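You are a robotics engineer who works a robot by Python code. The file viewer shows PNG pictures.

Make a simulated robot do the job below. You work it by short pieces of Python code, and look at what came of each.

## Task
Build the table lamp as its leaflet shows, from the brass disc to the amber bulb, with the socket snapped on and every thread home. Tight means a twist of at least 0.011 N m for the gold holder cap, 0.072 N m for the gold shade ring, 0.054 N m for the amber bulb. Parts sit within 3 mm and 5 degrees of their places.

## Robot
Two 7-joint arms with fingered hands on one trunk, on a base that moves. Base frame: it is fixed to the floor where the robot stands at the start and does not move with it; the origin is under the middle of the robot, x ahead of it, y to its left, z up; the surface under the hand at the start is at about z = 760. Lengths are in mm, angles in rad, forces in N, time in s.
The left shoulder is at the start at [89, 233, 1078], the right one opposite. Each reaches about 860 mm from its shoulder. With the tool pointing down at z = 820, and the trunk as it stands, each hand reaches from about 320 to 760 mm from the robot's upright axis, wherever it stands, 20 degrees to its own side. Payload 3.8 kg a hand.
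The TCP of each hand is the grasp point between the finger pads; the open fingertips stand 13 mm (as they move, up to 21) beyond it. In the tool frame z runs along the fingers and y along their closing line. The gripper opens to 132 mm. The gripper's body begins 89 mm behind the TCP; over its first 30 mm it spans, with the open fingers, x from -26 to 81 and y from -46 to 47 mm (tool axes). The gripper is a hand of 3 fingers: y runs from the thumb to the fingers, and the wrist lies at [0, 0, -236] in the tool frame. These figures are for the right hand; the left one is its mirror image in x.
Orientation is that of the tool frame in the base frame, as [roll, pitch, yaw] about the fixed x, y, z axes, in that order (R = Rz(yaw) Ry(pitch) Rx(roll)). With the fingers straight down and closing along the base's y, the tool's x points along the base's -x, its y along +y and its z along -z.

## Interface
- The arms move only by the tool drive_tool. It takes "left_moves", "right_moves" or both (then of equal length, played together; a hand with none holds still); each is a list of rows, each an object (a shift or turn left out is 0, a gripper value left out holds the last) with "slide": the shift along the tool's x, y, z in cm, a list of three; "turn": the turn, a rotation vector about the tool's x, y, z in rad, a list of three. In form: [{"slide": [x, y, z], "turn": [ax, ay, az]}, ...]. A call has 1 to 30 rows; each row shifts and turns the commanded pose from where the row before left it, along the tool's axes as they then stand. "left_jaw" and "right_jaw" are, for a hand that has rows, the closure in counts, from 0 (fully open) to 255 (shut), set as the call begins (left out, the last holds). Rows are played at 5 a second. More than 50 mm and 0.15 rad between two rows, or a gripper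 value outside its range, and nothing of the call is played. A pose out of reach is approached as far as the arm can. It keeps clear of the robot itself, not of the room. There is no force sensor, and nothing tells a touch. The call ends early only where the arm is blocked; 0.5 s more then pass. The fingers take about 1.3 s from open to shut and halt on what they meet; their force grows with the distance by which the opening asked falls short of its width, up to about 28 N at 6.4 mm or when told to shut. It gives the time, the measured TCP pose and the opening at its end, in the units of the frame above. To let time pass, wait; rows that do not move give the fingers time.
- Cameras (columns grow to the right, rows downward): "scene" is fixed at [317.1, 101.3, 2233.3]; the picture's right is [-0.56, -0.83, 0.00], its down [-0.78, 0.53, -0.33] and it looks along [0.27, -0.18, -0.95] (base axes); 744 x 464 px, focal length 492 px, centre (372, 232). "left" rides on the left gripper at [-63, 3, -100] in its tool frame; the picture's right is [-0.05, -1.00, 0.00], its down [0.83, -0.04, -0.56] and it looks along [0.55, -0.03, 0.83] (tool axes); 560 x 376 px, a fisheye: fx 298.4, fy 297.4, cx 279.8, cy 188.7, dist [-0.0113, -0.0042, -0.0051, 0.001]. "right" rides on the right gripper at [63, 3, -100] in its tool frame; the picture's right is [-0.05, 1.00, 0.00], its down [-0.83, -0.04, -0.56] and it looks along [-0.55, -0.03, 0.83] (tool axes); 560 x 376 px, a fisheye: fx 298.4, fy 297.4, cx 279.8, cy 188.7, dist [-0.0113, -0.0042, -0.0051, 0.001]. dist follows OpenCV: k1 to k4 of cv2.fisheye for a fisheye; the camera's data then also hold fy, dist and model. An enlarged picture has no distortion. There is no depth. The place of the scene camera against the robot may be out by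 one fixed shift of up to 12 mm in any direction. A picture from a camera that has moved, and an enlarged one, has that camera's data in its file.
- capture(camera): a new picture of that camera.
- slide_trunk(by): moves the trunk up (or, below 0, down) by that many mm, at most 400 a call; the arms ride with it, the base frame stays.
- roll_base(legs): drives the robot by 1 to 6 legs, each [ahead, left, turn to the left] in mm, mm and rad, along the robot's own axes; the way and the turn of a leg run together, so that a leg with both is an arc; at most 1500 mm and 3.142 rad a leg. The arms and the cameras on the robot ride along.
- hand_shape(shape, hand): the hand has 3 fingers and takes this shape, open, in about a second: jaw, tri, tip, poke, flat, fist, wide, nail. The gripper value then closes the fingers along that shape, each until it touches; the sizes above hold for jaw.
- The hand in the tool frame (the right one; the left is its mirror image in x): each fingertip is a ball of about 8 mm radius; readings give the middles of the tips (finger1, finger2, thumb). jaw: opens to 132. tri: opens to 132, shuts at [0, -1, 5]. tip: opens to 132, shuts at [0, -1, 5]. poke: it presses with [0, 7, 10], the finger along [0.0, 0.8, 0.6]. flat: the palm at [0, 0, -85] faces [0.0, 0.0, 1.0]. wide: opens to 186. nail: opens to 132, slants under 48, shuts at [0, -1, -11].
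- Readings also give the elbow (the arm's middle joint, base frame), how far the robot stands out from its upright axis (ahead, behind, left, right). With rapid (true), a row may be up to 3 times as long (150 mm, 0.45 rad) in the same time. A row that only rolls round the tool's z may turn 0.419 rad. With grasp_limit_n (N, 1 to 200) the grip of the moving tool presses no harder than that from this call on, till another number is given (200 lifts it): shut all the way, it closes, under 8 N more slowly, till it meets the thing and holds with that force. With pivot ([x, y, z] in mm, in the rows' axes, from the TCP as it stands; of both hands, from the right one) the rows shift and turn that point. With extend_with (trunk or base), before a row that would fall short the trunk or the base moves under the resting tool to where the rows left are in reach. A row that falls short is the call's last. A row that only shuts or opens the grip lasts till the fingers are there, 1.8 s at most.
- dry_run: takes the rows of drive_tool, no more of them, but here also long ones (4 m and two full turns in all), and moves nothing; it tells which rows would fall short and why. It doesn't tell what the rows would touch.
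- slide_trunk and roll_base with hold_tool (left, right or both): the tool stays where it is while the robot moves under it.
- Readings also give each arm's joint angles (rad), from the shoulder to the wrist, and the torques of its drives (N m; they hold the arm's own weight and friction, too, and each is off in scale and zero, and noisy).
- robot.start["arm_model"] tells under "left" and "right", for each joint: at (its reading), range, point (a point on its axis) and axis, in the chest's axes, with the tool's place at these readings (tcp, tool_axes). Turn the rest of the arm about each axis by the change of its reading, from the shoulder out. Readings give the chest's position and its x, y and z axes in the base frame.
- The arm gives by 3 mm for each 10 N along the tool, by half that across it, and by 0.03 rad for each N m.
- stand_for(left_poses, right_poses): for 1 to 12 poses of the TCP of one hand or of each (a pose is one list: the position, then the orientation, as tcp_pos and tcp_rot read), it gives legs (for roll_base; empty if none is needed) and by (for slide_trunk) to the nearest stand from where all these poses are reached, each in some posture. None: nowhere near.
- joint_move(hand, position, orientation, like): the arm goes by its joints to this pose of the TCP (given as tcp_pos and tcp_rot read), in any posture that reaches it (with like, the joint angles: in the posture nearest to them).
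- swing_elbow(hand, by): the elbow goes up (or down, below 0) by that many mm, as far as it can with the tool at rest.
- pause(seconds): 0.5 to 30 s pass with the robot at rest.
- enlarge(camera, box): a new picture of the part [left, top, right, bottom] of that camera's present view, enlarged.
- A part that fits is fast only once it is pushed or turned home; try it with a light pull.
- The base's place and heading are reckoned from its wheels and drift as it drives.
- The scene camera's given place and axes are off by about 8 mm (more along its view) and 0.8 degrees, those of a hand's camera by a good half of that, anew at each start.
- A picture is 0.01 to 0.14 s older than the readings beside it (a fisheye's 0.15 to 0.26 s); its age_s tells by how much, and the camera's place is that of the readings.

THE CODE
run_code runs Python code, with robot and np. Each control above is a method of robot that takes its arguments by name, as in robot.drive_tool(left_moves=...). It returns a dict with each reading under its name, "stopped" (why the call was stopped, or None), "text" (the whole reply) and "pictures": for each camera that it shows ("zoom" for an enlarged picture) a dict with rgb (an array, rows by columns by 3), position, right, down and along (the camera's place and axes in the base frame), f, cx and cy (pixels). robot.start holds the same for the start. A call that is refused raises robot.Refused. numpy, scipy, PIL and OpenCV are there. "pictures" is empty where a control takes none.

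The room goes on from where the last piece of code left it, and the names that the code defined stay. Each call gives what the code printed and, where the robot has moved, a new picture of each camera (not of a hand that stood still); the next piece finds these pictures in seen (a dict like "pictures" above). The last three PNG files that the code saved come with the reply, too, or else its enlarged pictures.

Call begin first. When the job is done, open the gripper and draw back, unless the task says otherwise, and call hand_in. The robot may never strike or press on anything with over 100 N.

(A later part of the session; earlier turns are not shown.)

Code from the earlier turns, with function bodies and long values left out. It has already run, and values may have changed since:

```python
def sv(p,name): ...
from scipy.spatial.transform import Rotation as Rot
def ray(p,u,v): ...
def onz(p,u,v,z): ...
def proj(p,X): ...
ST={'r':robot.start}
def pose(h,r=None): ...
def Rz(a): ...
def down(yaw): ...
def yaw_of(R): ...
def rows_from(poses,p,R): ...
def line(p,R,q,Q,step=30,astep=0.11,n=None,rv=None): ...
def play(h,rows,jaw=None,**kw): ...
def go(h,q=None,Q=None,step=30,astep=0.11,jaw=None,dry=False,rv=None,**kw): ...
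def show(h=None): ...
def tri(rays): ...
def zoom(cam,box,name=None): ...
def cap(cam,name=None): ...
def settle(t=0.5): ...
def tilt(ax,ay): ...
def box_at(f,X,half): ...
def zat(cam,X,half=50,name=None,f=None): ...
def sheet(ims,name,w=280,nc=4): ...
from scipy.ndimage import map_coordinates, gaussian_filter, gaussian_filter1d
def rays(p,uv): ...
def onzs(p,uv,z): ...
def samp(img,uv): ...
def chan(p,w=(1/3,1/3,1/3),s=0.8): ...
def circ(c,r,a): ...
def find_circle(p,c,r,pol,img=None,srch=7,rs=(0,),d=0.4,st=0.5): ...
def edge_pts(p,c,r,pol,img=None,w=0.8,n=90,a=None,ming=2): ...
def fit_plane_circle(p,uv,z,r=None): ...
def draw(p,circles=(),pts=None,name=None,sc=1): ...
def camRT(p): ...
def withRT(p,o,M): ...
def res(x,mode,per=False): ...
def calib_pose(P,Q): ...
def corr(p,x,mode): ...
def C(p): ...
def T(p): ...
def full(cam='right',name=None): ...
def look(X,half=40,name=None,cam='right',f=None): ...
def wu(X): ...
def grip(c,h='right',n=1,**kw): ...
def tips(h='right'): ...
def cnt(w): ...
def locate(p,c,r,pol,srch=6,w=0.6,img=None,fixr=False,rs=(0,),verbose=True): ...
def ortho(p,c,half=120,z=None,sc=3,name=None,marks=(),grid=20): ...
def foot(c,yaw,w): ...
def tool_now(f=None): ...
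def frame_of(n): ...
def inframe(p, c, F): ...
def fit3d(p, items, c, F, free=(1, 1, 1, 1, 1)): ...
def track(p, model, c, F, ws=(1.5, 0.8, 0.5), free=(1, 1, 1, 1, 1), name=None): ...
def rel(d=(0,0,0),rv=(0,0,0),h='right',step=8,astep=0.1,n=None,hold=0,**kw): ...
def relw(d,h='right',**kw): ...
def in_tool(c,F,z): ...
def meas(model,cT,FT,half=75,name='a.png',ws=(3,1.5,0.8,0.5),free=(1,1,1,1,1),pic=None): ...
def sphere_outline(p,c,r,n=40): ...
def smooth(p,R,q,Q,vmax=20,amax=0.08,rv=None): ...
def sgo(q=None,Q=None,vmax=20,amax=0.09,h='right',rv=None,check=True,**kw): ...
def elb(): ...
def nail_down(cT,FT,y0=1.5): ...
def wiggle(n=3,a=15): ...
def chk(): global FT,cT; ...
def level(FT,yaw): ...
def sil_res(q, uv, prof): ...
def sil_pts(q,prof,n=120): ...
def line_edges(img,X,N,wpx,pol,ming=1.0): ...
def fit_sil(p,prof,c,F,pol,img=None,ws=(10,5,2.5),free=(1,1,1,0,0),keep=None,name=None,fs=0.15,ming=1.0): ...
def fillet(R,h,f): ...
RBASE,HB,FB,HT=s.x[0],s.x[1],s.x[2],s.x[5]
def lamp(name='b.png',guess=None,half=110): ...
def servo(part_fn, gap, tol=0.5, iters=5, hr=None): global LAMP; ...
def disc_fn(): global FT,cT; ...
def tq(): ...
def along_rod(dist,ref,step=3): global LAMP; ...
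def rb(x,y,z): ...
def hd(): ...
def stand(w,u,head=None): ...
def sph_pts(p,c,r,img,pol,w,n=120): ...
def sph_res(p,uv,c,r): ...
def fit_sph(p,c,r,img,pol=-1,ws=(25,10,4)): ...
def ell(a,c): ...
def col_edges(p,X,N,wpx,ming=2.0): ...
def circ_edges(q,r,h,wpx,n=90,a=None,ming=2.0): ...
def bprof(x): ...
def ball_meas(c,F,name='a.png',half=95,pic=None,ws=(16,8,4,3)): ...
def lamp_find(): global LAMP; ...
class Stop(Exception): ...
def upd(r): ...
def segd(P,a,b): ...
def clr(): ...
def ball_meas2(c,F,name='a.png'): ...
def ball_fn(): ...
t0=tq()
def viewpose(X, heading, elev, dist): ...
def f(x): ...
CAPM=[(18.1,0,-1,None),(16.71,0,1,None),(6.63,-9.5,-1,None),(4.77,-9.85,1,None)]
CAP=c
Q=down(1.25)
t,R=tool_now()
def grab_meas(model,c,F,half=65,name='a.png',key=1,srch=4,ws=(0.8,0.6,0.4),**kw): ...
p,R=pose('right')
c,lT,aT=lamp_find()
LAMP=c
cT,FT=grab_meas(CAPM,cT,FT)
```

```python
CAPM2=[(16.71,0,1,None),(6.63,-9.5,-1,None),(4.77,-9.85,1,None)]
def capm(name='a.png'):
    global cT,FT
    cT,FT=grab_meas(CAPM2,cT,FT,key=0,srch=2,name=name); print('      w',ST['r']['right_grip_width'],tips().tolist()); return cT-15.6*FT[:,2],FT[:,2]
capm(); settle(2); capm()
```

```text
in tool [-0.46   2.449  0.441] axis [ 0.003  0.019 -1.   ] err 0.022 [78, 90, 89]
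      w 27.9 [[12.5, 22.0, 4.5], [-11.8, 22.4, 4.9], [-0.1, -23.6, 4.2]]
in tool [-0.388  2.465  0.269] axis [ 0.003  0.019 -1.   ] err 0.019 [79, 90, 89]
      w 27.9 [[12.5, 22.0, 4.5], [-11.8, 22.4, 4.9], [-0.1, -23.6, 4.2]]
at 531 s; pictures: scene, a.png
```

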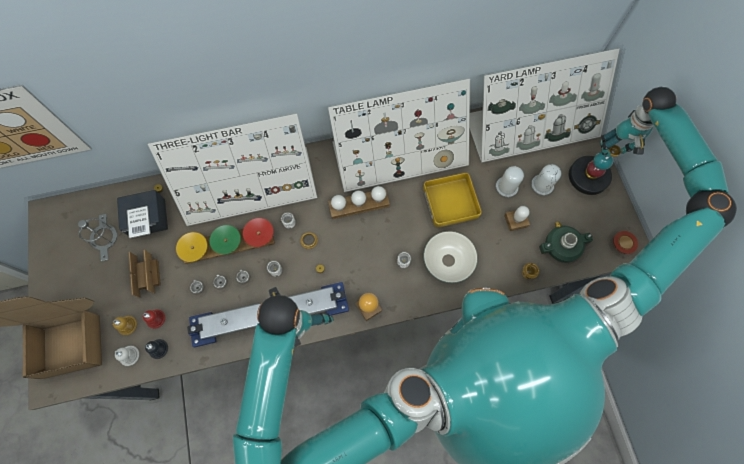

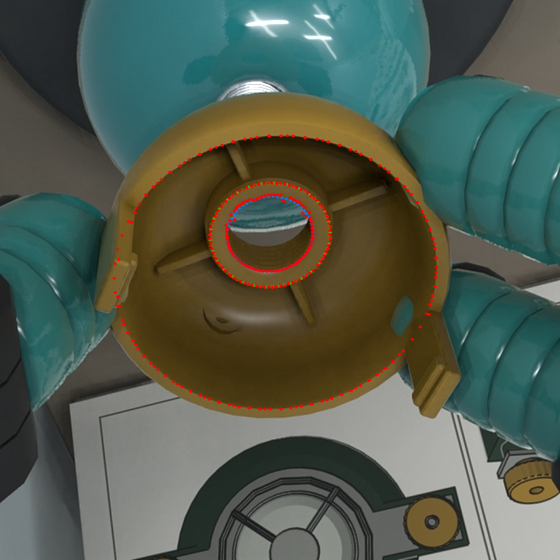

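```python
rel([-5,0,14],step=7); settle()
RO=[]
for k in range(6):
    c,lT,aT=lamp(); RO.append((lT,aT,yaw_of(pose('right')[1]))); print('   ',pose('right')[0],ST['r']['right_joint angles'])
    if k<5: rel(rv=[0,0,-0.9],astep=0.15); settle()
capm()
```

```text
lamp [ 516.07  -874.159  759.943] err 0.035 n 98 | tip in tool [-1.301  1.832 32.773] axis [ 0.014 -0.004 -1.   ]
    [ 514.5 -875.   934.1] [0.867, 1.621, -0.77, 1.187, -1.431, 1.491, 1.834]
lamp [ 516.926 -874.786  759.736] err 0.058 n 95 | tip in tool [-1.215 -0.15  32.164] axis [ 0.01   0.008 -1.   ]
    [ 517.5 -875.1  933.4] [0.848, 1.618, -0.744, 1.189, -1.438, 1.494, 0.939]
lamp [ 515.585 -873.239  760.329] err 0.099 n 99 | tip in tool [-1.037  0.736 33.168] axis [-0.001  0.012 -1.   ]
    [ 516.9 -874.4  935.1] [0.838, 1.611, -0.717, 1.182, -1.449, 1.504, 0.037]
lamp [ 515.205 -874.157  760.405] err 0.095 n 96 | tip in tool [-1.283  1.071 32.411] axis [-0.008  0.009 -1.   ]
    [ 517.4 -875.4  935.1] [0.824, 1.604, -0.696, 1.183, -1.461, 1.51, -0.855]
lamp [ 514.546 -874.565  760.436] err 0.091 n 98 | tip in tool [-1.319  0.609 32.707] axis [-0.011 -0.007 -1.   ]
    [ 517.2 -875.2  935.4] [0.81, 1.6, -0.674, 1.18, -1.464, 1.515, -1.758]
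lamp [ 514.95  -874.991  761.387] err 0.056 n 98 | tip in tool [-1.352  0.521 32.727] axis [-0.005 -0.01  -1.   ]
    [ 516.6 -874.2  936.1] [0.798, 1.599, -0.654, 1.189, -1.475, 1.518, -2.649]
in tool [-0.452  2.155  0.186] axis [-0.002  0.011 -1.   ] err 0.021 [81, 90, 83]
      w 28.7 [[12.5, 22.0, 4.5], [-11.8, 22.4, 4.9], [-0.1, -23.6, 4.2]]
at 543 s; pictures: scene, right, b.png, a.png
```

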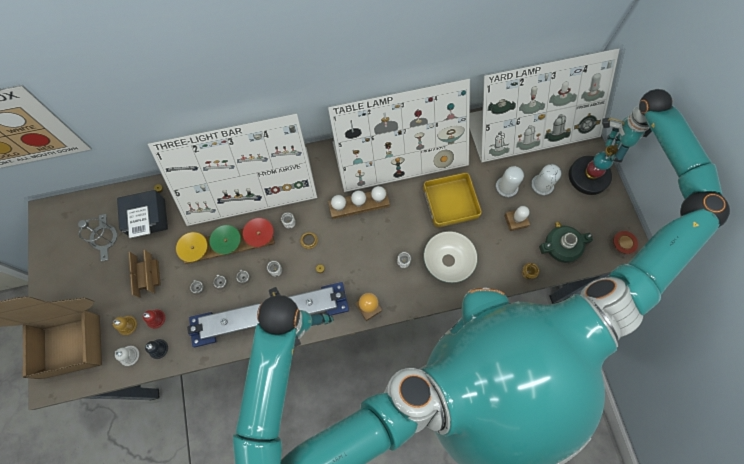

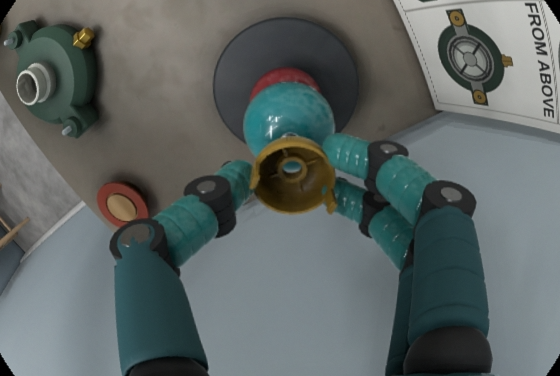

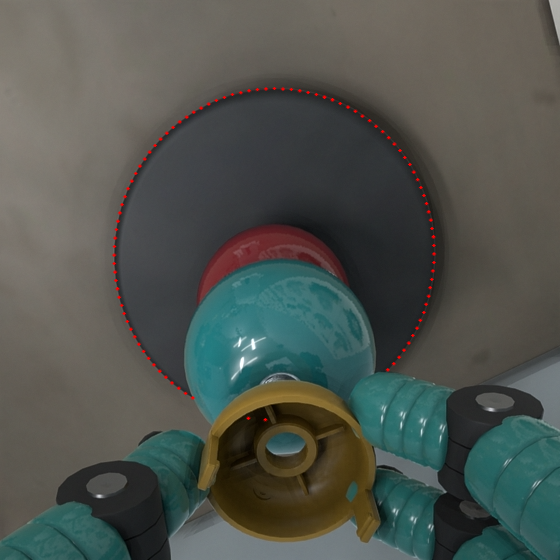

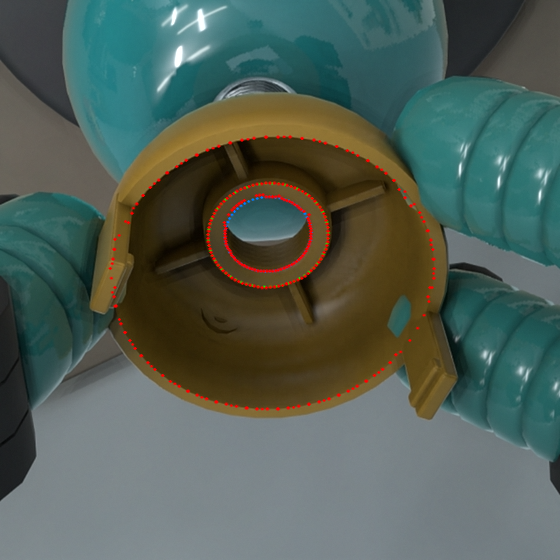

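```python
def align_tilt(ax,aT,pivot):
    # turn the tool about pivot so that the part's axis ax comes onto the world axis aT (both in the tool frame)
    rv=np.cross(ax,aT); Rr=Rot.from_rotvec(rv).as_matrix(); rel(pivot-Rr@pivot,rv=rv,n=2); settle()
e,ax=capm(); align_tilt(np.array([0.001,0.013,-1]),aT,e)
d,aT=servo(capm,6,tol=1,iters=2)
d,aT=servo(capm,2,tol=0.45,iters=7)
zoom('right',[265,140,325,200],'c.png');
```

```text
in tool [-0.503  2.136  0.32 ] axis [-0.002  0.011 -1.   ] err 0.020 [82, 90, 82]
      w 28.7 [[12.5, 22.0, 4.5], [-11.8, 22.4, 4.9], [-0.1, -23.6, 4.2]]
in tool [-0.5    2.132  0.299] axis [-0.002  0.011 -1.   ] err 0.020 [82, 90, 84]
      w 28.7 [[12.5, 22.0, 4.5], [-11.8, 22.4, 4.9], [-0.1, -23.6, 4.2]]
lamp [ 514.655 -874.957  760.661] err 0.045 n 98 | tip in tool [-0.6    0.122 32.361] axis [ 0.002  0.012 -1.   ]
  off [-0.129 -1.77  10.463] tilt [ 0.002 -0.004 -0.   ]
in tool [-0.531  2.14   0.349] axis [-0.002  0.011 -1.   ] err 0.022 [82, 90, 82]
      w 28.7 [[12.5, 22.0, 4.5], [-11.8, 22.4, 4.9], [-0.1, -23.6, 4.2]]
lamp [ 515.247 -875.334  760.595] err 0.045 n 96 | tip in tool [-0.376  1.984 22.194] axis [ 0.001  0.013 -1.   ]
  off [0.134 0.091 0.246] tilt [ 0.002 -0.002 -0.   ]
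in tool [-0.53   2.139  0.347] axis [-0.002  0.011 -1.   ] err 0.023 [82, 90, 83]
      w 28.7 [[12.5, 22.0, 4.5], [-11.8, 22.4, 4.9], [-0.1, -23.6, 4.2]]
lamp [ 515.254 -875.311  760.558] err 0.047 n 95 | tip in tool [-0.356  1.972 22.231] axis [ 0.001  0.013 -1.   ]
  off [0.147 0.028 4.285] tilt [ 0.002 -0.003 -0.   ]
in tool [-0.503  2.139  0.301] axis [-0.002  0.011 -1.   ] err 0.023 [81, 90, 77]
      w 28.7 [[12.5, 22.0, 4.5], [-11.8, 22.4, 4.9], [-0.1, -23.6, 4.2]]
lamp [ 515.225 -875.476  760.455] err 0.041 n 96 | tip in tool [-0.342  1.912 18.062] axis [ 0.001  0.014 -1.   ]
  off [ 0.127 -0.033  0.162] tilt [ 0.003 -0.003 -0.   ]
at 547 s; pictures: scene, right, a.png, b.png, c.png
```

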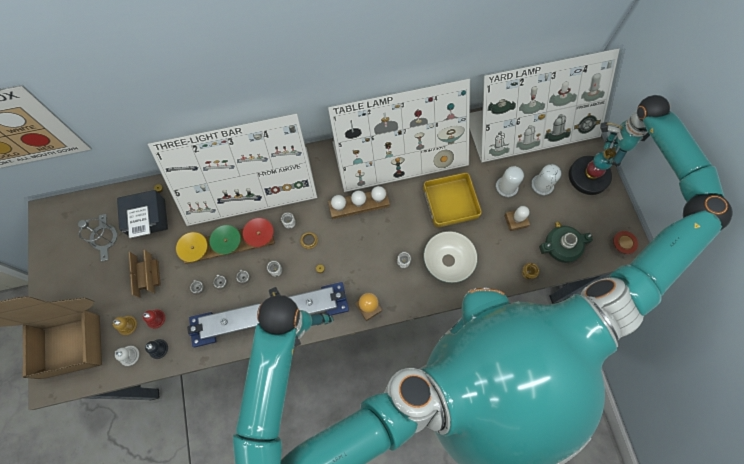

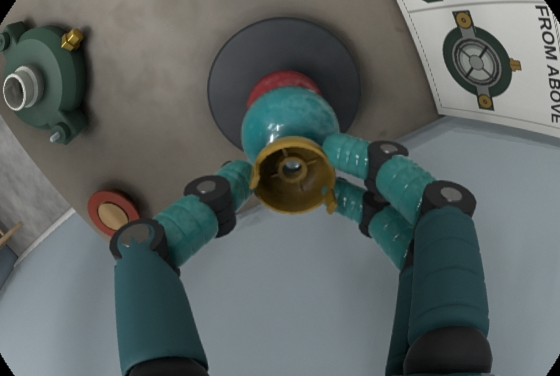

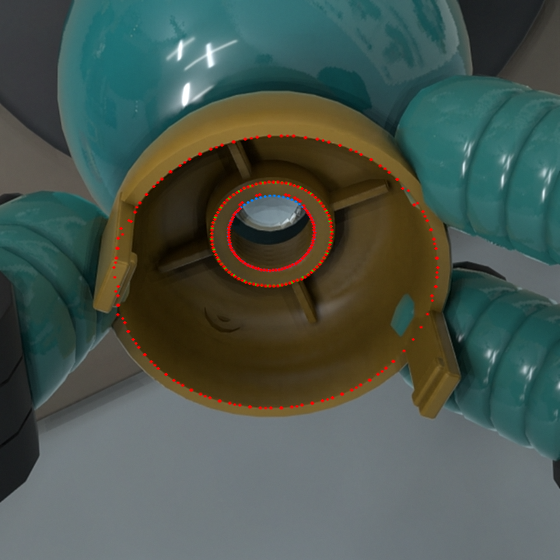

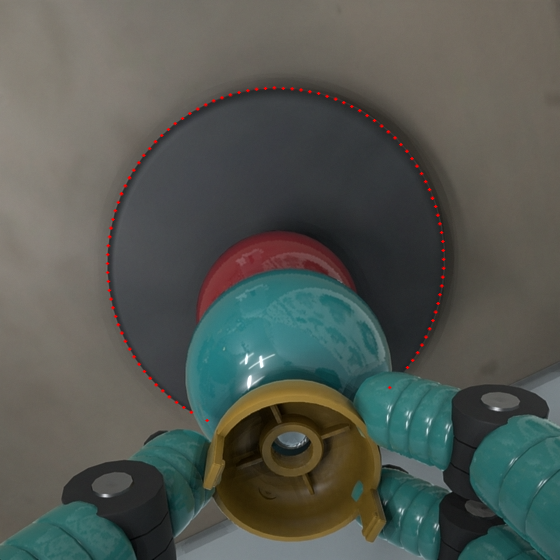

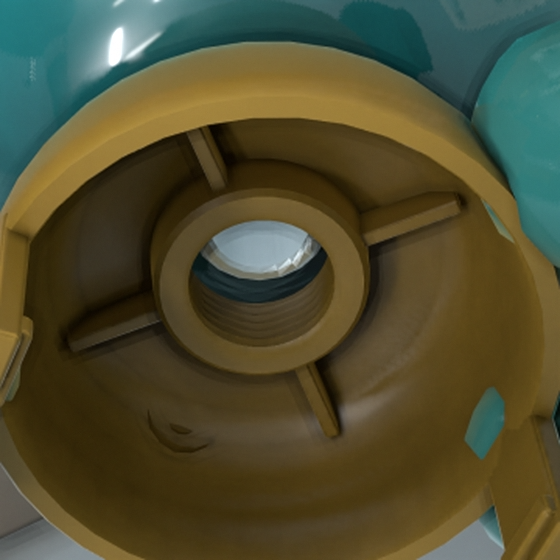

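```python
def screw_rows(ang,pt,aT,pitch=1.0,step=0.13,extra=0.0):
    n=int(np.ceil(abs(ang)/step)); dl=ang/n; rv=-aT*dl; Rr=Rot.from_rotvec(rv).as_matrix()
    sl=pt-Rr@pt-aT*(pitch*dl/(2*np.pi)+extra/n)
    return [{'slide':(sl/10).tolist(),'turn':rv.tolist()}]*n
def rib_angle(z,c,F):
    q=inframe(T(z),c,F); img=chan(q); a=np.radians(np.arange(0,360,1.0))
    v=np.mean([samp(img,proj(q,circ([0,0,-10.4],r,a))) for r in (8,8.5,9,9.5,10)],0)
    hp=gaussian_filter1d(v,1.5,mode='wrap')-gaussian_filter1d(v,7,mode='wrap'); fo=hp.reshape(4,90).sum(0); k=np.argmax(fo)
    d=F@np.array([np.cos(a[k]),np.sin(a[k]),0]); return np.degrees(np.arctan2(d[1],d[0]))%90
def cap_state():
    global LAMP,lT,aT
    e,ax=capm(); c,lT,aT=lamp(); LAMP=c; d=e-lT; h=d@aT
    print('  >> cap bottom %.2f below tip; lat'%(HT-h),d-aT*h,'tilt',np.cross(ax,aT)[:2],'rib %.0f'%rib_angle(ST['z'],cT,FT),'q7',ST['r']['right_joint angles'][6],'dq',tq()-t0)
    return e,HT-h
t0=tq()
rel(-aT*3.4,n=3); settle(); e,dep=cap_state(); zoom('right',[265,140,325,200],'c.png');
```

```text
in tool [-0.459  2.275  0.152] axis [ 0.004  0.016 -1.   ] err 0.019 [81, 89, 77]
      w 28.7 [[12.5, 22.0, 4.5], [-11.8, 22.4, 4.9], [-0.1, -23.6, 4.2]]
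lamp [ 515.269 -874.535  760.096] err 0.044 n 96 | tip in tool [-0.375  1.736 14.089] axis [ 0.001  0.013 -1.   ]
  >> cap bottom 1.66 below tip; lat [-0.144  0.31   0.004] tilt [-0.003  0.003] rib 70 q7 -2.642 dq [-0.13 -0.14 -0.29 -0.05  0.12  0.07 -0.01]
at 548 s; pictures: scene, right, a.png, b.png, c.png
```

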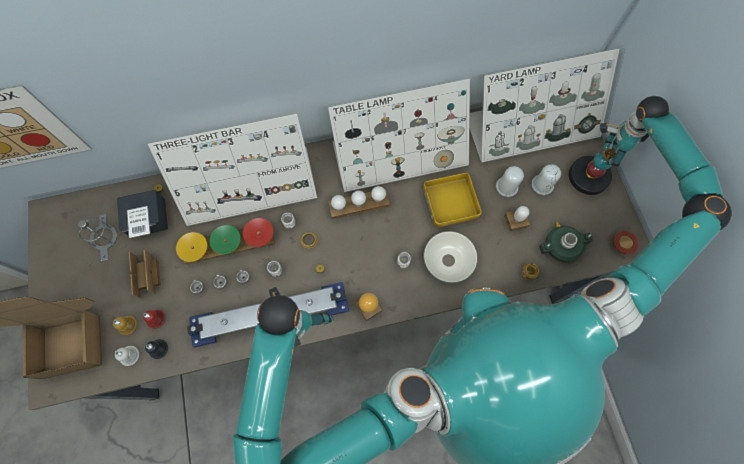

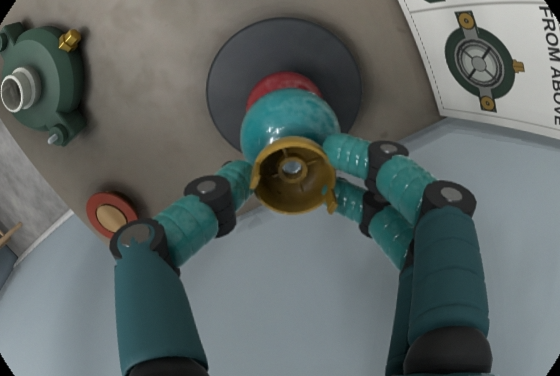

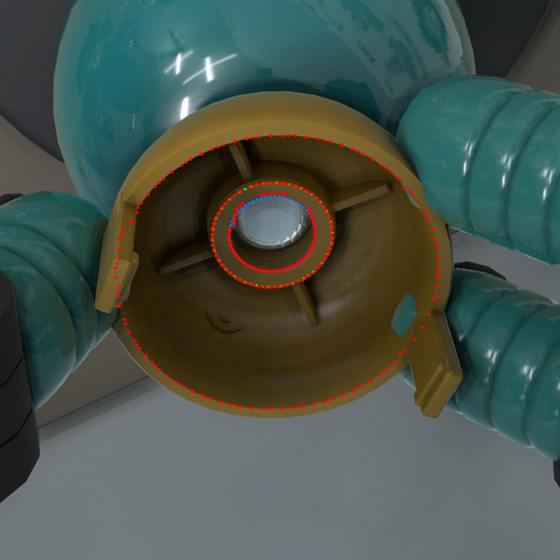

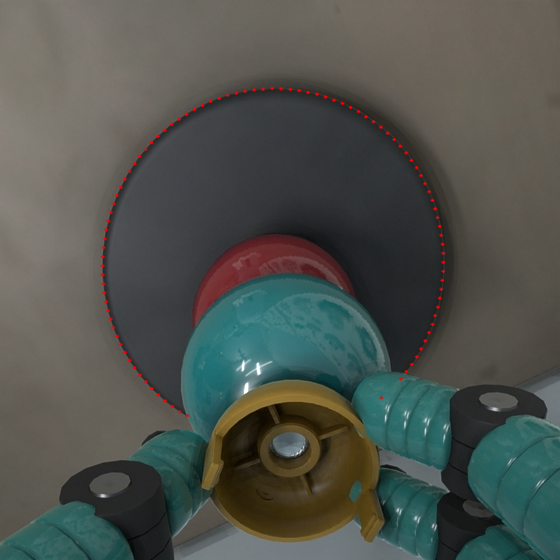

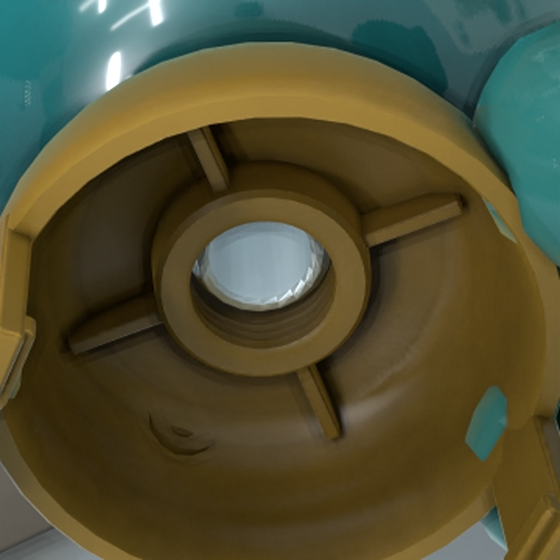

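```python
def stroke(ang,part_pt,pitch=1.0,extra=0.0,gain=0.6):
    # turn about the lamp's axis; drift of the held part off that axis is taken out along the way
    d=lT-part_pt; lat=d-aT*(d@aT)
    rows=screw_rows(ang,lT,aT,pitch,extra=extra)
    play('right',rows); settle()
for k in range(2):
    stroke(1.37,e,extra=0.4 if k==0 else 0); e,dep=cap_state()
zoom('right',[265,140,325,200],'c.png');
```

```text
in tool [-0.687  2.096  0.371] axis [-0.001  0.011 -1.   ] err 0.019 [83, 90, 89]
      w 27.6 [[12.5, 22.0, 4.5], [-11.8, 22.4, 4.9], [-0.1, -23.6, 4.2]]
lamp [ 514.491 -874.791  760.735] err 0.083 n 94 | tip in tool [-0.832  1.681 13.778] axis [-0.005  0.009 -1.   ]
  >> cap bottom 2.19 below tip; lat [0.15  0.266 0.002] tilt [-0.002  0.004] rib 70 q7 -1.278 dq [ 0.6   0.43  0.14 -0.32 -0.24 -0.52 -0.01]
in tool [-0.861  2.134  0.169] axis [-0.003  0.003 -1.   ] err 0.024 [80, 90, 89]
      w 27.8 [[12.5, 22.0, 4.5], [-11.8, 22.4, 4.9], [-0.1, -23.6, 4.2]]
lamp [ 516.216 -873.467  760.414] err 0.104 n 94 | tip in tool [-1.05   1.841 13.522] axis [-0.007 -0.001 -1.   ]
  >> cap bottom 2.25 below tip; lat [ 0.223  0.24  -0.002] tilt [-0.004  0.004] rib 70 q7 0.082 dq [-0.98  1.17 -1.36 -1.53 -1.05  0.15  0.02]
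at 554 s; pictures: scene, right, a.png, b.png, c.png
```

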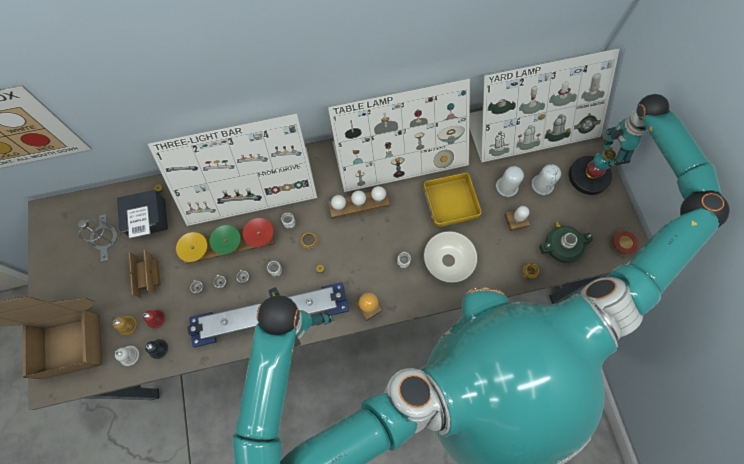

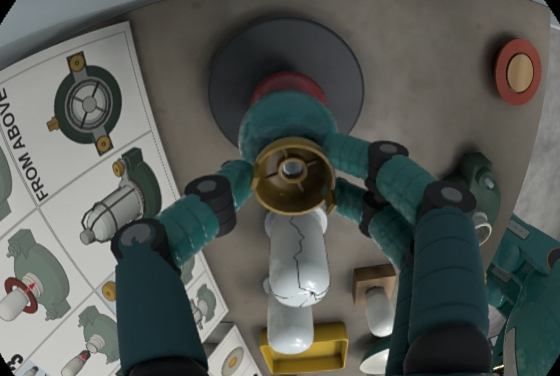

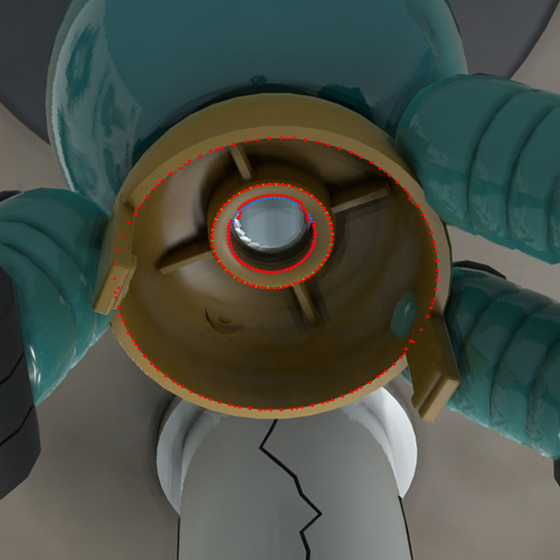

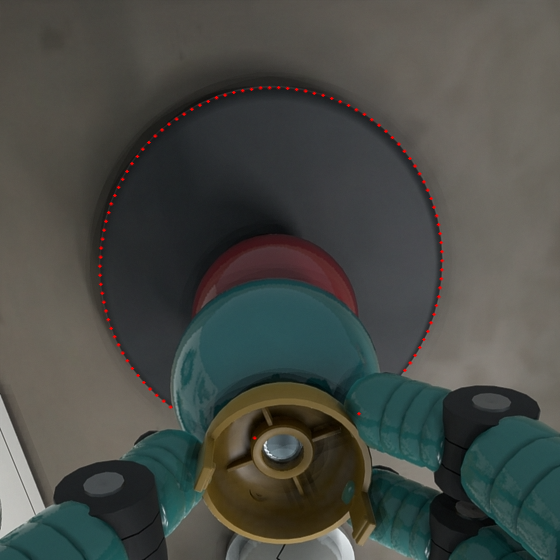

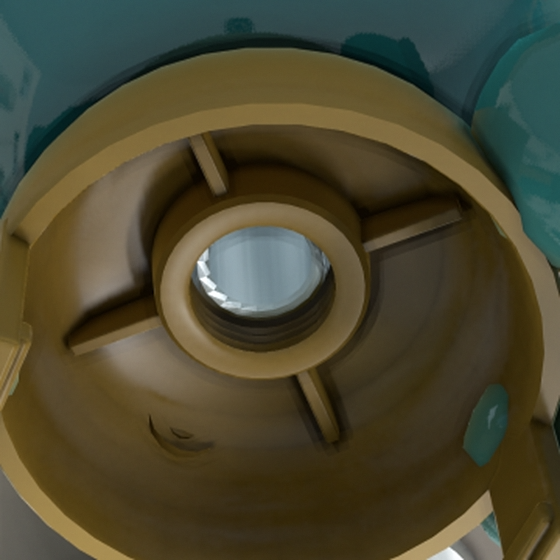

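```python
AM=robot.start['arm_model']['right']
def fk(q,r=None):
    r=r or ST['r']; Rc=np.array(r['chest axes']).T; pc=np.array(r['chest position'])
    Rr=np.eye(3); t=np.zeros(3); A=[];P=[]
    for j in range(7):
        a=Rr@np.array(AM['axis'][j]); p=Rr@np.array(AM['point'][j])+t; A.append(a);P.append(p)
        Rj=Rot.from_rotvec(a/np.linalg.norm(a)*(q[j]-AM['at'][j])).as_matrix(); t=Rj@(t-p)+p; Rr=Rj@Rr
    tcp=Rr@np.array(AM['tcp'])+t
    return Rc@tcp+pc,np.array(A)@Rc.T,np.array(P)@Rc.T+pc
def force(dq):
    # force that the hand puts on the thing (world axes, N), and its twist about the tool's z (N m)
    tcp,A,P=fk(ST['r']['right_joint angles']); J=np.cross(A,(tcp-P)/1000)
    w=1/np.array([.35,.45,.3,.25,.08,.08]); F=np.linalg.lstsq(J[:6]*w[:,None],dq[:6]*w,rcond=None)[0]
    return F,dq[6]
print(fk(ST['r']['right_joint angles'])[0],pose('right')[0],force(tq()-t0))
def relieve(gain=0.12):
    F,_=force(tq()-t0); d=-F*gain; d[2]=0; return pose('right')[1].T@d
def stroke(ang,pitch=1.0,extra=0.0,side=True):
    rows=screw_rows(ang,lT,aT,pitch,extra=extra)
    if side:
        d=relieve(); rows=[dict(rows[0],slide=(np.array(rows[0]['slide'])+d/10).tolist())]+rows[1:]
    play('right',rows); settle()
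for k in range(2):
    stroke(1.37); e,dep=cap_state(); print('     F',force(tq()-t0))
zoom('right',[265,140,325,200],'c.png');
```

```text
[ 518.662 -874.752  914.951] [ 518.1 -875.3  915.5] (array([-1.98 , -4.003, -1.212]), np.float64(0.01999999999999999))
in tool [-0.936  2.006  0.329] axis [-0.004 -0.002 -1.   ] err 0.017 [80, 90, 87]
      w 27.2 [[12.5, 22.0, 4.5], [-11.8, 22.4, 4.9], [-0.1, -23.6, 4.2]]
lamp [ 516.318 -873.972  760.445] err 0.038 n 92 | tip in tool [-0.964  1.768 13.472] axis [-0.008 -0.005 -1.   ]
  >> cap bottom 2.46 below tip; lat [ 0.07   0.256 -0.002] tilt [-0.003  0.004] rib 70 q7 1.463 dq [-1.51  0.29 -1.28 -0.36  0.08  1.13 -0.01]
     F (array([-4.499,  1.601,  0.144]), np.float64(-0.010000000000000009))
in tool [-0.718  2.803  0.009] axis [-0.001 -0.002 -1.   ] err 0.021 [83, 90, 89]
      w 28.7 [[12.1, 21.5, 6.6], [-11.8, 22.4, 4.9], [-0.1, -23.6, 4.2]]
lamp [ 516.849 -874.794  759.615] err 0.043 n 94 | tip in tool [-0.402  2.721 12.939] axis [-0.003 -0.005 -1.   ]
  >> cap bottom 2.67 below tip; lat [-0.307  0.103  0.   ] tilt [-0.002  0.002] rib 70 q7 2.838 dq [-0.85 -0.52 -0.79  0.16  0.28  0.8   0.  ]
     F (array([-2.806,  2.117, -0.139]), np.float64(0.0))
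at 560 s; pictures: scene, right, a.png, b.png, c.png
```

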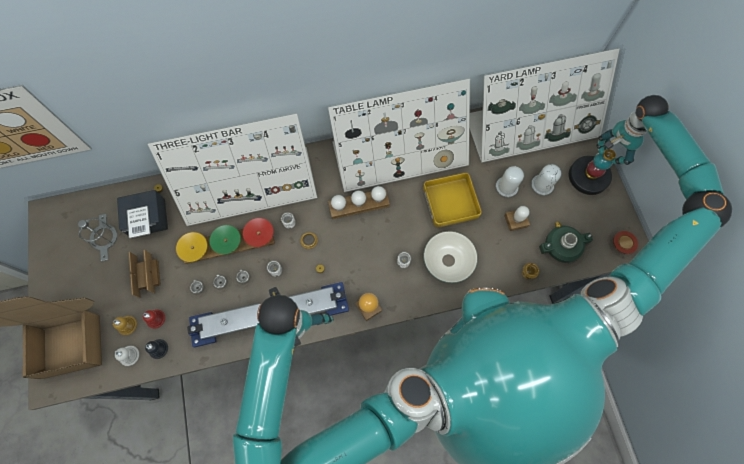

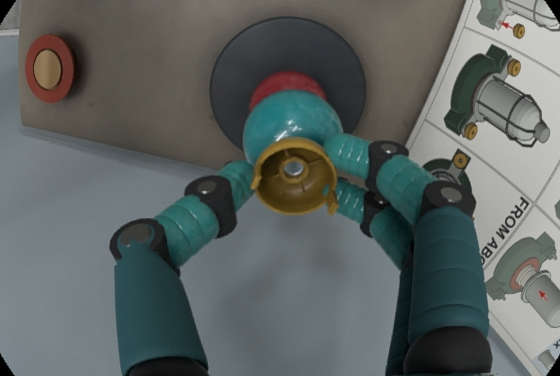

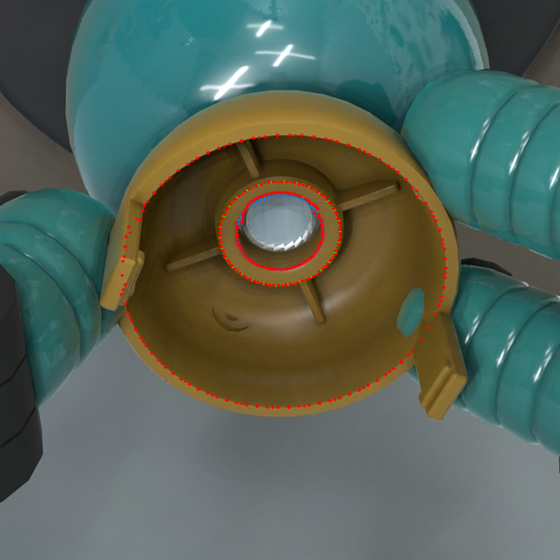

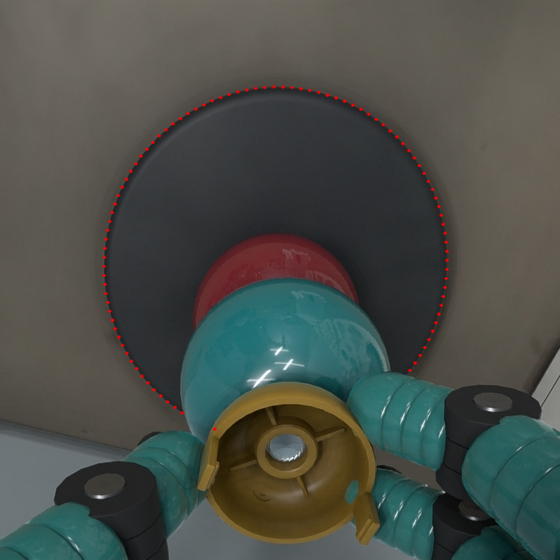

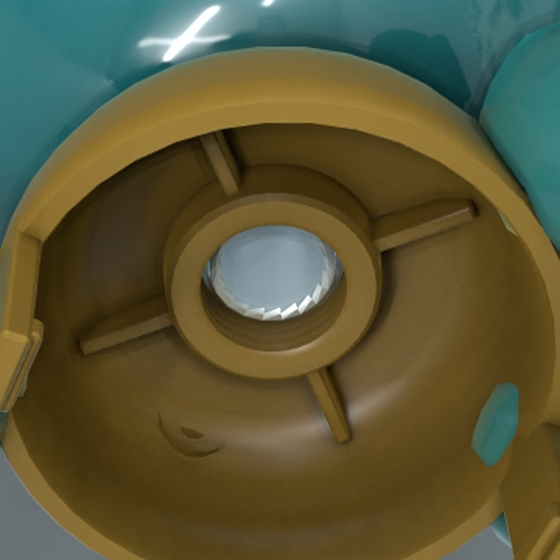

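```python
rel(aT*1.8+relieve(),n=2); settle(); e,dep=cap_state(); print('     F',force(tq()-t0))
```

```text
in tool [-0.761  2.884  0.5  ] axis [-0.001 -0.004 -1.   ] err 0.022 [81, 90, 88]
      w 27.8 [[12.1, 21.5, 6.6], [-11.8, 22.4, 4.9], [-0.1, -23.6, 4.2]]
lamp [ 516.685 -874.919  759.567] err 0.038 n 94 | tip in tool [-0.534  2.699 13.527] axis [-0.003 -0.008 -1.   ]
  >> cap bottom 2.57 below tip; lat [-0.222  0.228 -0.001] tilt [-0.004  0.002] rib 70 q7 2.84 dq [ 0.5   0.12 -0.01 -0.11  0.29  0.97 -0.01]
     F (array([-3.269,  2.448,  3.067]), np.float64(-0.010000000000000009))
at 561 s; pictures: scene, a.png, b.png
```

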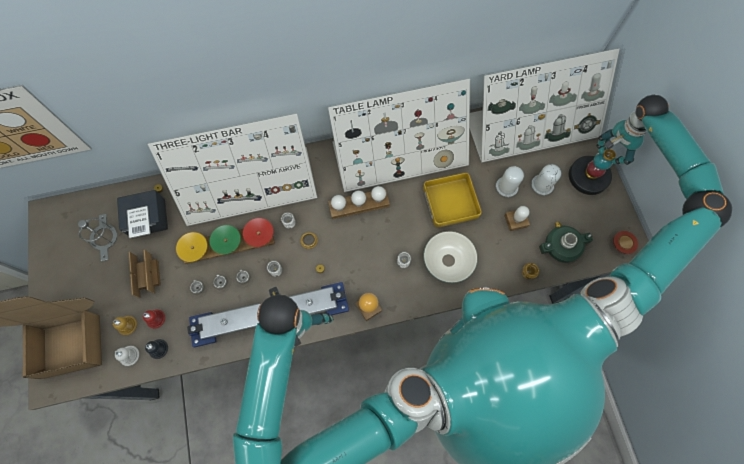

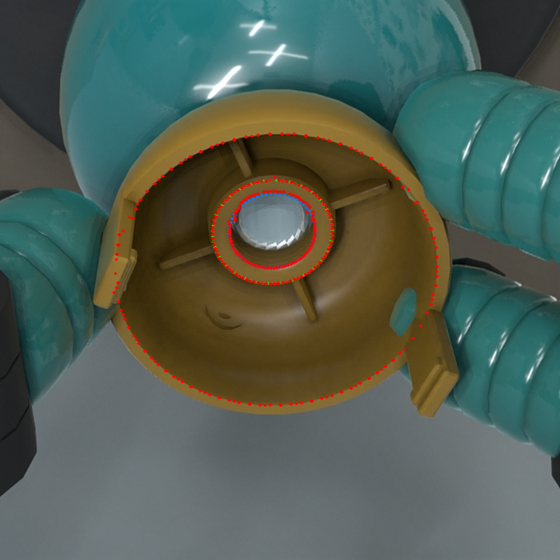

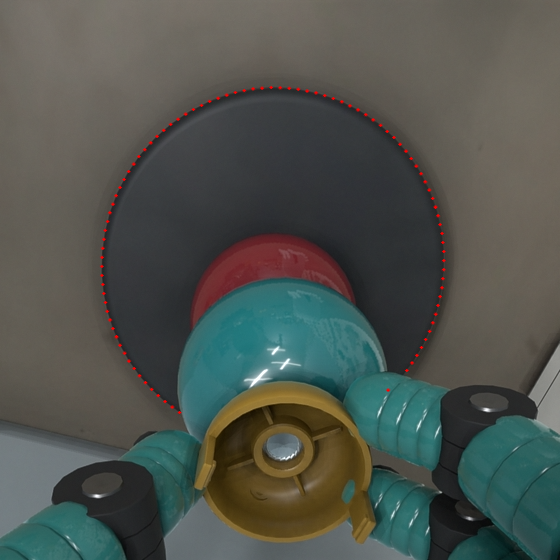

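```python
def roll_to(q7,pt=None,ax=None):
    ang=q7-ST['r']['right_joint angles'][6]
    rows=screw_rows(ang,pt,ax,0,step=0.145); play('right',rows); settle()
def cap_free(name='a.png'):
    global cT,FT
    cT,FT=grab_meas(CAPM2,cT,FT,key=0,srch=3,name=name)
def regrip_cap(N=4,q7=-2.7,tgt=np.array([-0.6,1.7,1.2])):
    global lT,aT,t0,cT,FT
    grip(cnt(50),n=3); settle(); cap_free(); c,lT,aT=lamp()
    roll_to(q7,lT,aT)
    for k in range(3):
        cap_free(); d=cT-tgt
        if np.linalg.norm(d[:2])<0.6 and abs(d[2])<0.7: break
        if k<2: rel(d,n=2); settle()
    t0=tq(); grip(cnt(38),n=1); grip(255,n=3,grasp_limit_n=N); settle()
    e,dep=cap_state(); print('     F',force(tq()-t0))
regrip_cap()
for k in range(4):
    stroke(1.38); e,dep=cap_state(); print('     F',force(tq()-t0))
```

```text
in tool [-2.089  3.26   2.115] axis [ 0.001 -0.005 -1.   ] err 0.020 [85, 90, 83]
lamp [ 516.278 -873.982  759.971] err 0.043 n 100 | tip in tool [-1.833  2.968 15.099] axis [-0.002 -0.009 -1.   ]
in tool [-2.762  2.261  1.822] axis [-0.002 -0.01  -1.   ] err 0.023 [85, 90, 76]
in tool [-0.233  1.852  1.881] axis [-0.003 -0.01  -1.   ] err 0.020 [83, 90, 80]
in tool [-0.402  2.191  1.501] axis [-0.001 -0.01  -1.   ] err 0.023 [82, 90, 78]
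      w 29.7 [[11.9, 23.2, 6.1], [-11.5, 21.8, 4.6], [-0.7, -23.7, 4.8]]
lamp [ 514.551 -875.044  760.334] err 0.051 n 96 | tip in tool [-0.358  1.813 14.499] axis [-0.007 -0.01  -1.   ]
  >> cap bottom 2.61 below tip; lat [-0.04   0.501 -0.005] tilt [-0.001  0.006] rib 21 q7 -2.702 dq [-1.17 -0.49 -0.66  0.19  0.04  0.39 -0.03]
     F (array([-1.52 ,  0.723, -1.38 ]), np.float64(-0.03))
in tool [-1.84   1.417  1.918] axis [-0.003 -0.01  -1.   ] err 0.021 [80, 90, 90]
      w 29.1 [[11.6, 21.4, 5.8], [-11.6, 23.6, 4.5], [0.3, -24.4, 3.4]]
lamp [ 514.687 -873.454  760.409] err 0.067 n 93 | tip in tool [-2.255  1.262 14.485] axis [-0.009 -0.011 -1.   ]
  >> cap bottom 3.04 below tip; lat [ 0.438  0.277 -0.007] tilt [-0.001  0.006] rib 19 q7 -1.333 dq [ 1.83 -0.14  0.93  0.18  0.17 -0.26 -0.03]
     F (array([1.473, 0.418, 2.134]), np.float64(-0.03))
in tool [-2.137  0.928  1.965] axis [-0.004 -0.013 -1.   ] err 0.027 [79, 90, 87]
      w 29.1 [[12.4, 20.2, 6.8], [-12.4, 21.7, 5.1], [0.3, -24.9, 3.8]]
lamp [ 515.074 -874.017  759.273] err 0.110 n 93 | tip in tool [-2.013  0.966 14.533] axis [-0.008 -0.014 -1.   ]
  >> cap bottom 3.03 below tip; lat [-0.079  0.117 -0.001] tilt [-0.001  0.003] rib 18 q7 0.049 dq [-0.9   1.53 -0.18 -0.76 -0.52  0.46  0.01]
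     F (array([-2.575, -1.455,  1.241]), np.float64(0.010000000000000009))
in tool [-3.032  1.86   1.753] axis [-0.005 -0.015 -1.   ] err 0.020 [81, 90, 84]
      w 28.3 [[12.4, 20.2, 6.8], [-12.6, 23.0, 4.3], [-0.2, -23.7, 4.0]]
lamp [ 515.931 -874.377  760.232] err 0.046 n 96 | tip in tool [-2.906  1.745 14.099] axis [-0.009 -0.018 -1.   ]
  >> cap bottom 3.26 below tip; lat [-0.074  0.287 -0.004] tilt [-0.003  0.004] rib 16 q7 1.456 dq [-1.26  0.41 -0.89 -0.24 -0.15  0.61  0.01]
     F (array([-2.687,  0.111, -0.441]), np.float64(0.010000000000000009))
in tool [-3.552  2.667  1.921] axis [-0.004 -0.02  -1.   ] err 0.020 [80, 90, 90]
      w 27.6 [[11.8, 22.4, 5.9], [-10.9, 23.0, 5.6], [0.2, -22.8, 4.5]]
lamp [ 516.244 -874.493  760.433] err 0.045 n 94 | tip in tool [-3.245  2.761 13.936] axis [-0.007 -0.021 -1.   ]
  >> cap bottom 3.58 below tip; lat [-0.267  0.14  -0.001] tilt [-0.001  0.003] rib 16 q7 2.838 dq [-0.9  -1.28 -0.92  0.62  0.49  0.73  0.  ]
     F (array([-2.284,  2.902, -1.139]), np.float64(0.0))
at 588 s; pictures: scene, a.png, b.png
```

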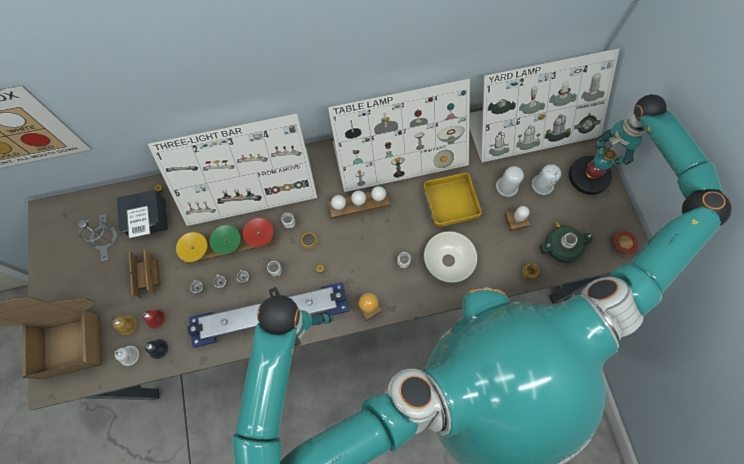

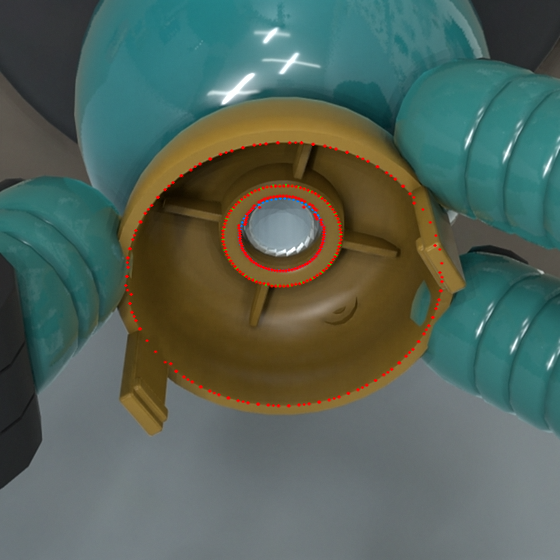

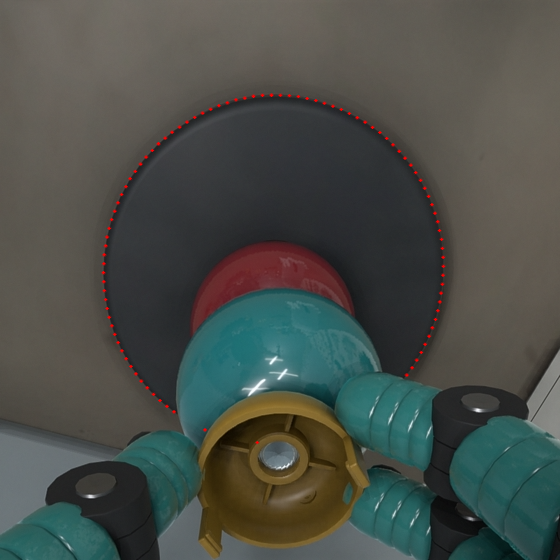

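```python
OFF=np.array([-1.25,0.7,0]); AOFF=np.array([0.0015,0.0005,0])
def screw_rows(ang,pt,aT,pitch=1.0,step=0.13,extra=0.0):
    aT=aT-AOFF; aT=aT/np.linalg.norm(aT); pt=pt-OFF
    n=int(np.ceil(abs(ang)/step)); dl=ang/n; rv=-aT*dl; Rr=Rot.from_rotvec(rv).as_matrix()
    sl=pt-Rr@pt-aT*(pitch*dl/(2*np.pi)+extra/n)
    return [{'slide':(sl/10).tolist(),'turn':rv.tolist()}]*n
UPT=np.array([0.0015,0.0005,-1.])
def regrip_cap(N=4,q7=-2.7,tgt=np.array([-0.7,1.7,1.2])):
    global lT,aT,t0,cT,FT
    grip(cnt(50),n=3); settle(); cap_free(); c,lT,aT=lamp()
    if np.linalg.norm(np.cross(UPT,aT))>0.006: align_tilt(UPT,aT,cT); cap_free(); c,lT,aT=lamp()
    roll_to(q7,lT,aT)
    for k in range(4):
        cap_free(); d=cT-tgt
        if np.linalg.norm(d[:2])<0.6 and abs(d[2])<0.7: break
        if k<3: rel(d,n=2); settle()
    t0=tq(); grip(cnt(38),n=1); grip(255,n=3,grasp_limit_n=N); settle()
    e,dep=cap_state(); print('     F',force(tq()-t0))
import io,contextlib
def quiet(fn,*a,keys=('>>',' F ','STOP'),**k):
    b=io.StringIO()
    try:
        with contextlib.redirect_stdout(b): r=fn(*a,**k)
    finally:
        for l in b.getvalue().splitlines():
            if any(s in l for s in keys): print(l)
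    return r
def cap_stroke(N=4):
    regrip_cap(N); rib=rib_angle(ST['z'],cT,FT)
    for k in range(4):
        stroke(1.38); e,dep=cap_state(); print('     F ',force(tq()-t0),cT)
        r2=rib_angle(ST['z'],cT,FT)
        if abs((r2-rib+45)%90-45)>8 or abs(tq()[6]-t0[6])>0.06: return True
        rib=r2
    return False
print(quiet(cap_stroke))
```

```text
>> cap bottom 3.32 below tip; lat [-0.078  0.459 -0.001] tilt [-0.001  0.004] rib 57 q7 -2.707 dq [ 0.23  0.51  0.22 -0.01 -0.01 -0.11 -0.02]
     F (array([ 0.349, -0.23 ,  0.616]), np.float64(-0.01999999999999999))
  >> cap bottom 3.86 below tip; lat [-0.179  0.295 -0.001] tilt [-0.     0.004] rib 57 q7 -1.318 dq [-0.13  0.97  0.18  0.11  0.11  0.57 -0.03]
     F  (array([-2.182,  1.196,  2.224]), np.float64(-0.03)) [-0.463  2.051  2.012]
  >> cap bottom 4.00 below tip; lat [0.075 0.051 0.   ] tilt [-0.002  0.003] rib 56 q7 0.059 dq [ 1.52  0.44  1.83  0.11  0.43 -0.55 -0.03]
     F  (array([2.633, 0.8  , 2.727]), np.float64(-0.03)) [-0.586  3.196  1.053]
  >> cap bottom 4.03 below tip; lat [-0.183  0.237 -0.001] tilt [-0.002  0.001] rib 56 q7 1.424 dq [ 1.31  2.45  1.75 -0.79 -0.34 -0.32 -0.02]
     F  (array([ 0.768, -1.868,  4.537]), np.float64(-0.01999999999999999)) [-0.376  2.798  1.264]
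  >> cap bottom 4.30 below tip; lat [-0.064  0.454  0.   ] tilt [-0.003  0.002] rib 56 q7 2.801 dq [ 0.11  2.53  0.51 -1.62 -0.74 -0.1  -0.04]
     F  (array([-0.762, -3.371,  2.66 ]), np.float64(-0.04000000000000001)) [0.077 2.334 1.934]
False
at 618 s; pictures: scene, right, a.png, b.png
```

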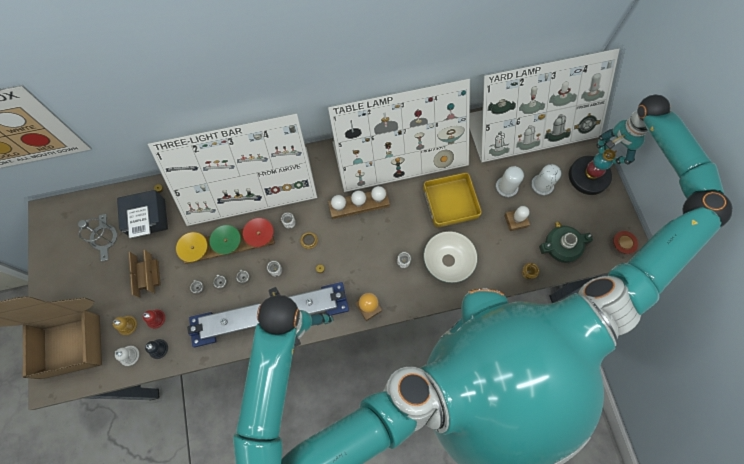

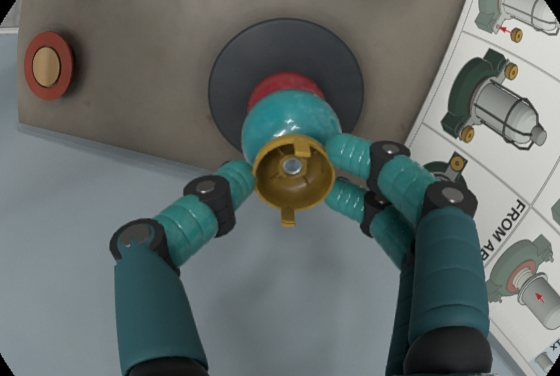

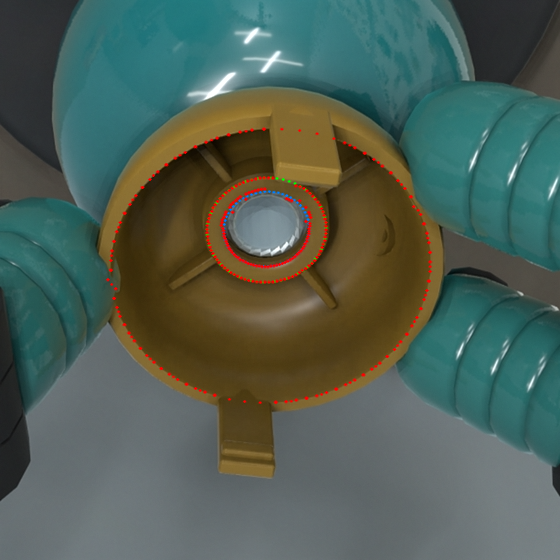

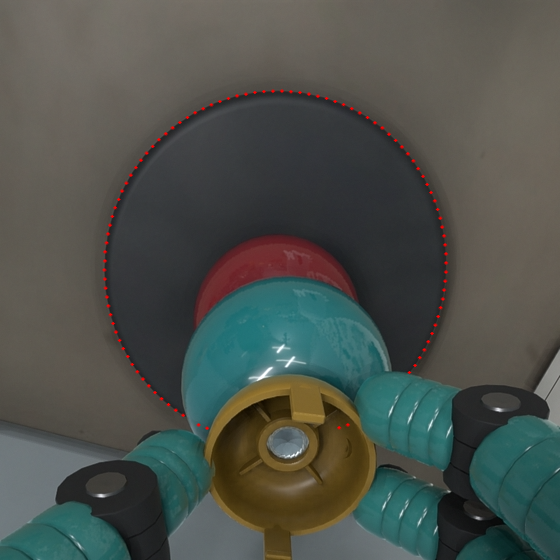

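```python
print(quiet(cap_stroke))
```

```text
>> cap bottom 4.05 below tip; lat [-0.118  0.339 -0.001] tilt [-0.     0.003] rib 15 q7 -2.693 dq [ 0.88 -0.02  0.29 -0.19 -0.07 -0.13  0.01]
     F (array([ 0.56 , -0.401,  0.875]), np.float64(0.010000000000000009))
  >> cap bottom 4.56 below tip; lat [ 0.018  0.318 -0.002] tilt [-0.003  0.002] rib 15 q7 -1.309 dq [ 0.43 -0.16 -0.15 -0.51 -0.23  0.06 -0.06]
     F  (array([-0.363, -0.795,  0.293]), np.float64(-0.06)) [-0.439  1.725  0.689]
  >> cap bottom 4.77 below tip; lat [ 0.235  0.123 -0.001] tilt [-0.002  0.004] rib 14 q7 0.068 dq [ 0.53 -0.86 -0.07 -0.37 -0.08  0.02 -0.03]
     F  (array([ 0.06 , -0.239, -0.141]), np.float64(-0.03)) [-0.424  1.873  0.614]
  >> cap bottom 5.08 below tip; lat [-0.02   0.245 -0.003] tilt [-0.003  0.002] rib 14 q7 1.452 dq [ 1.25 -1.87  0.52  0.47  0.53 -0.19 -0.02]
     F  (array([ 1.667,  1.927, -0.016]), np.float64(-0.01999999999999999)) [-0.133  1.428  0.687]
  >> cap bottom 5.26 below tip; lat [-0.15   0.232 -0.002] tilt [-0.002  0.002] rib 14 q7 2.82 dq [ 1.37  0.28  0.6  -0.54 -0.15  0.04 -0.01]
     F  (array([-0.094, -0.484,  2.433]), np.float64(-0.010000000000000009)) [-0.252  2.049  1.634]
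False
at 647 s; pictures: scene, a.png, b.png
```

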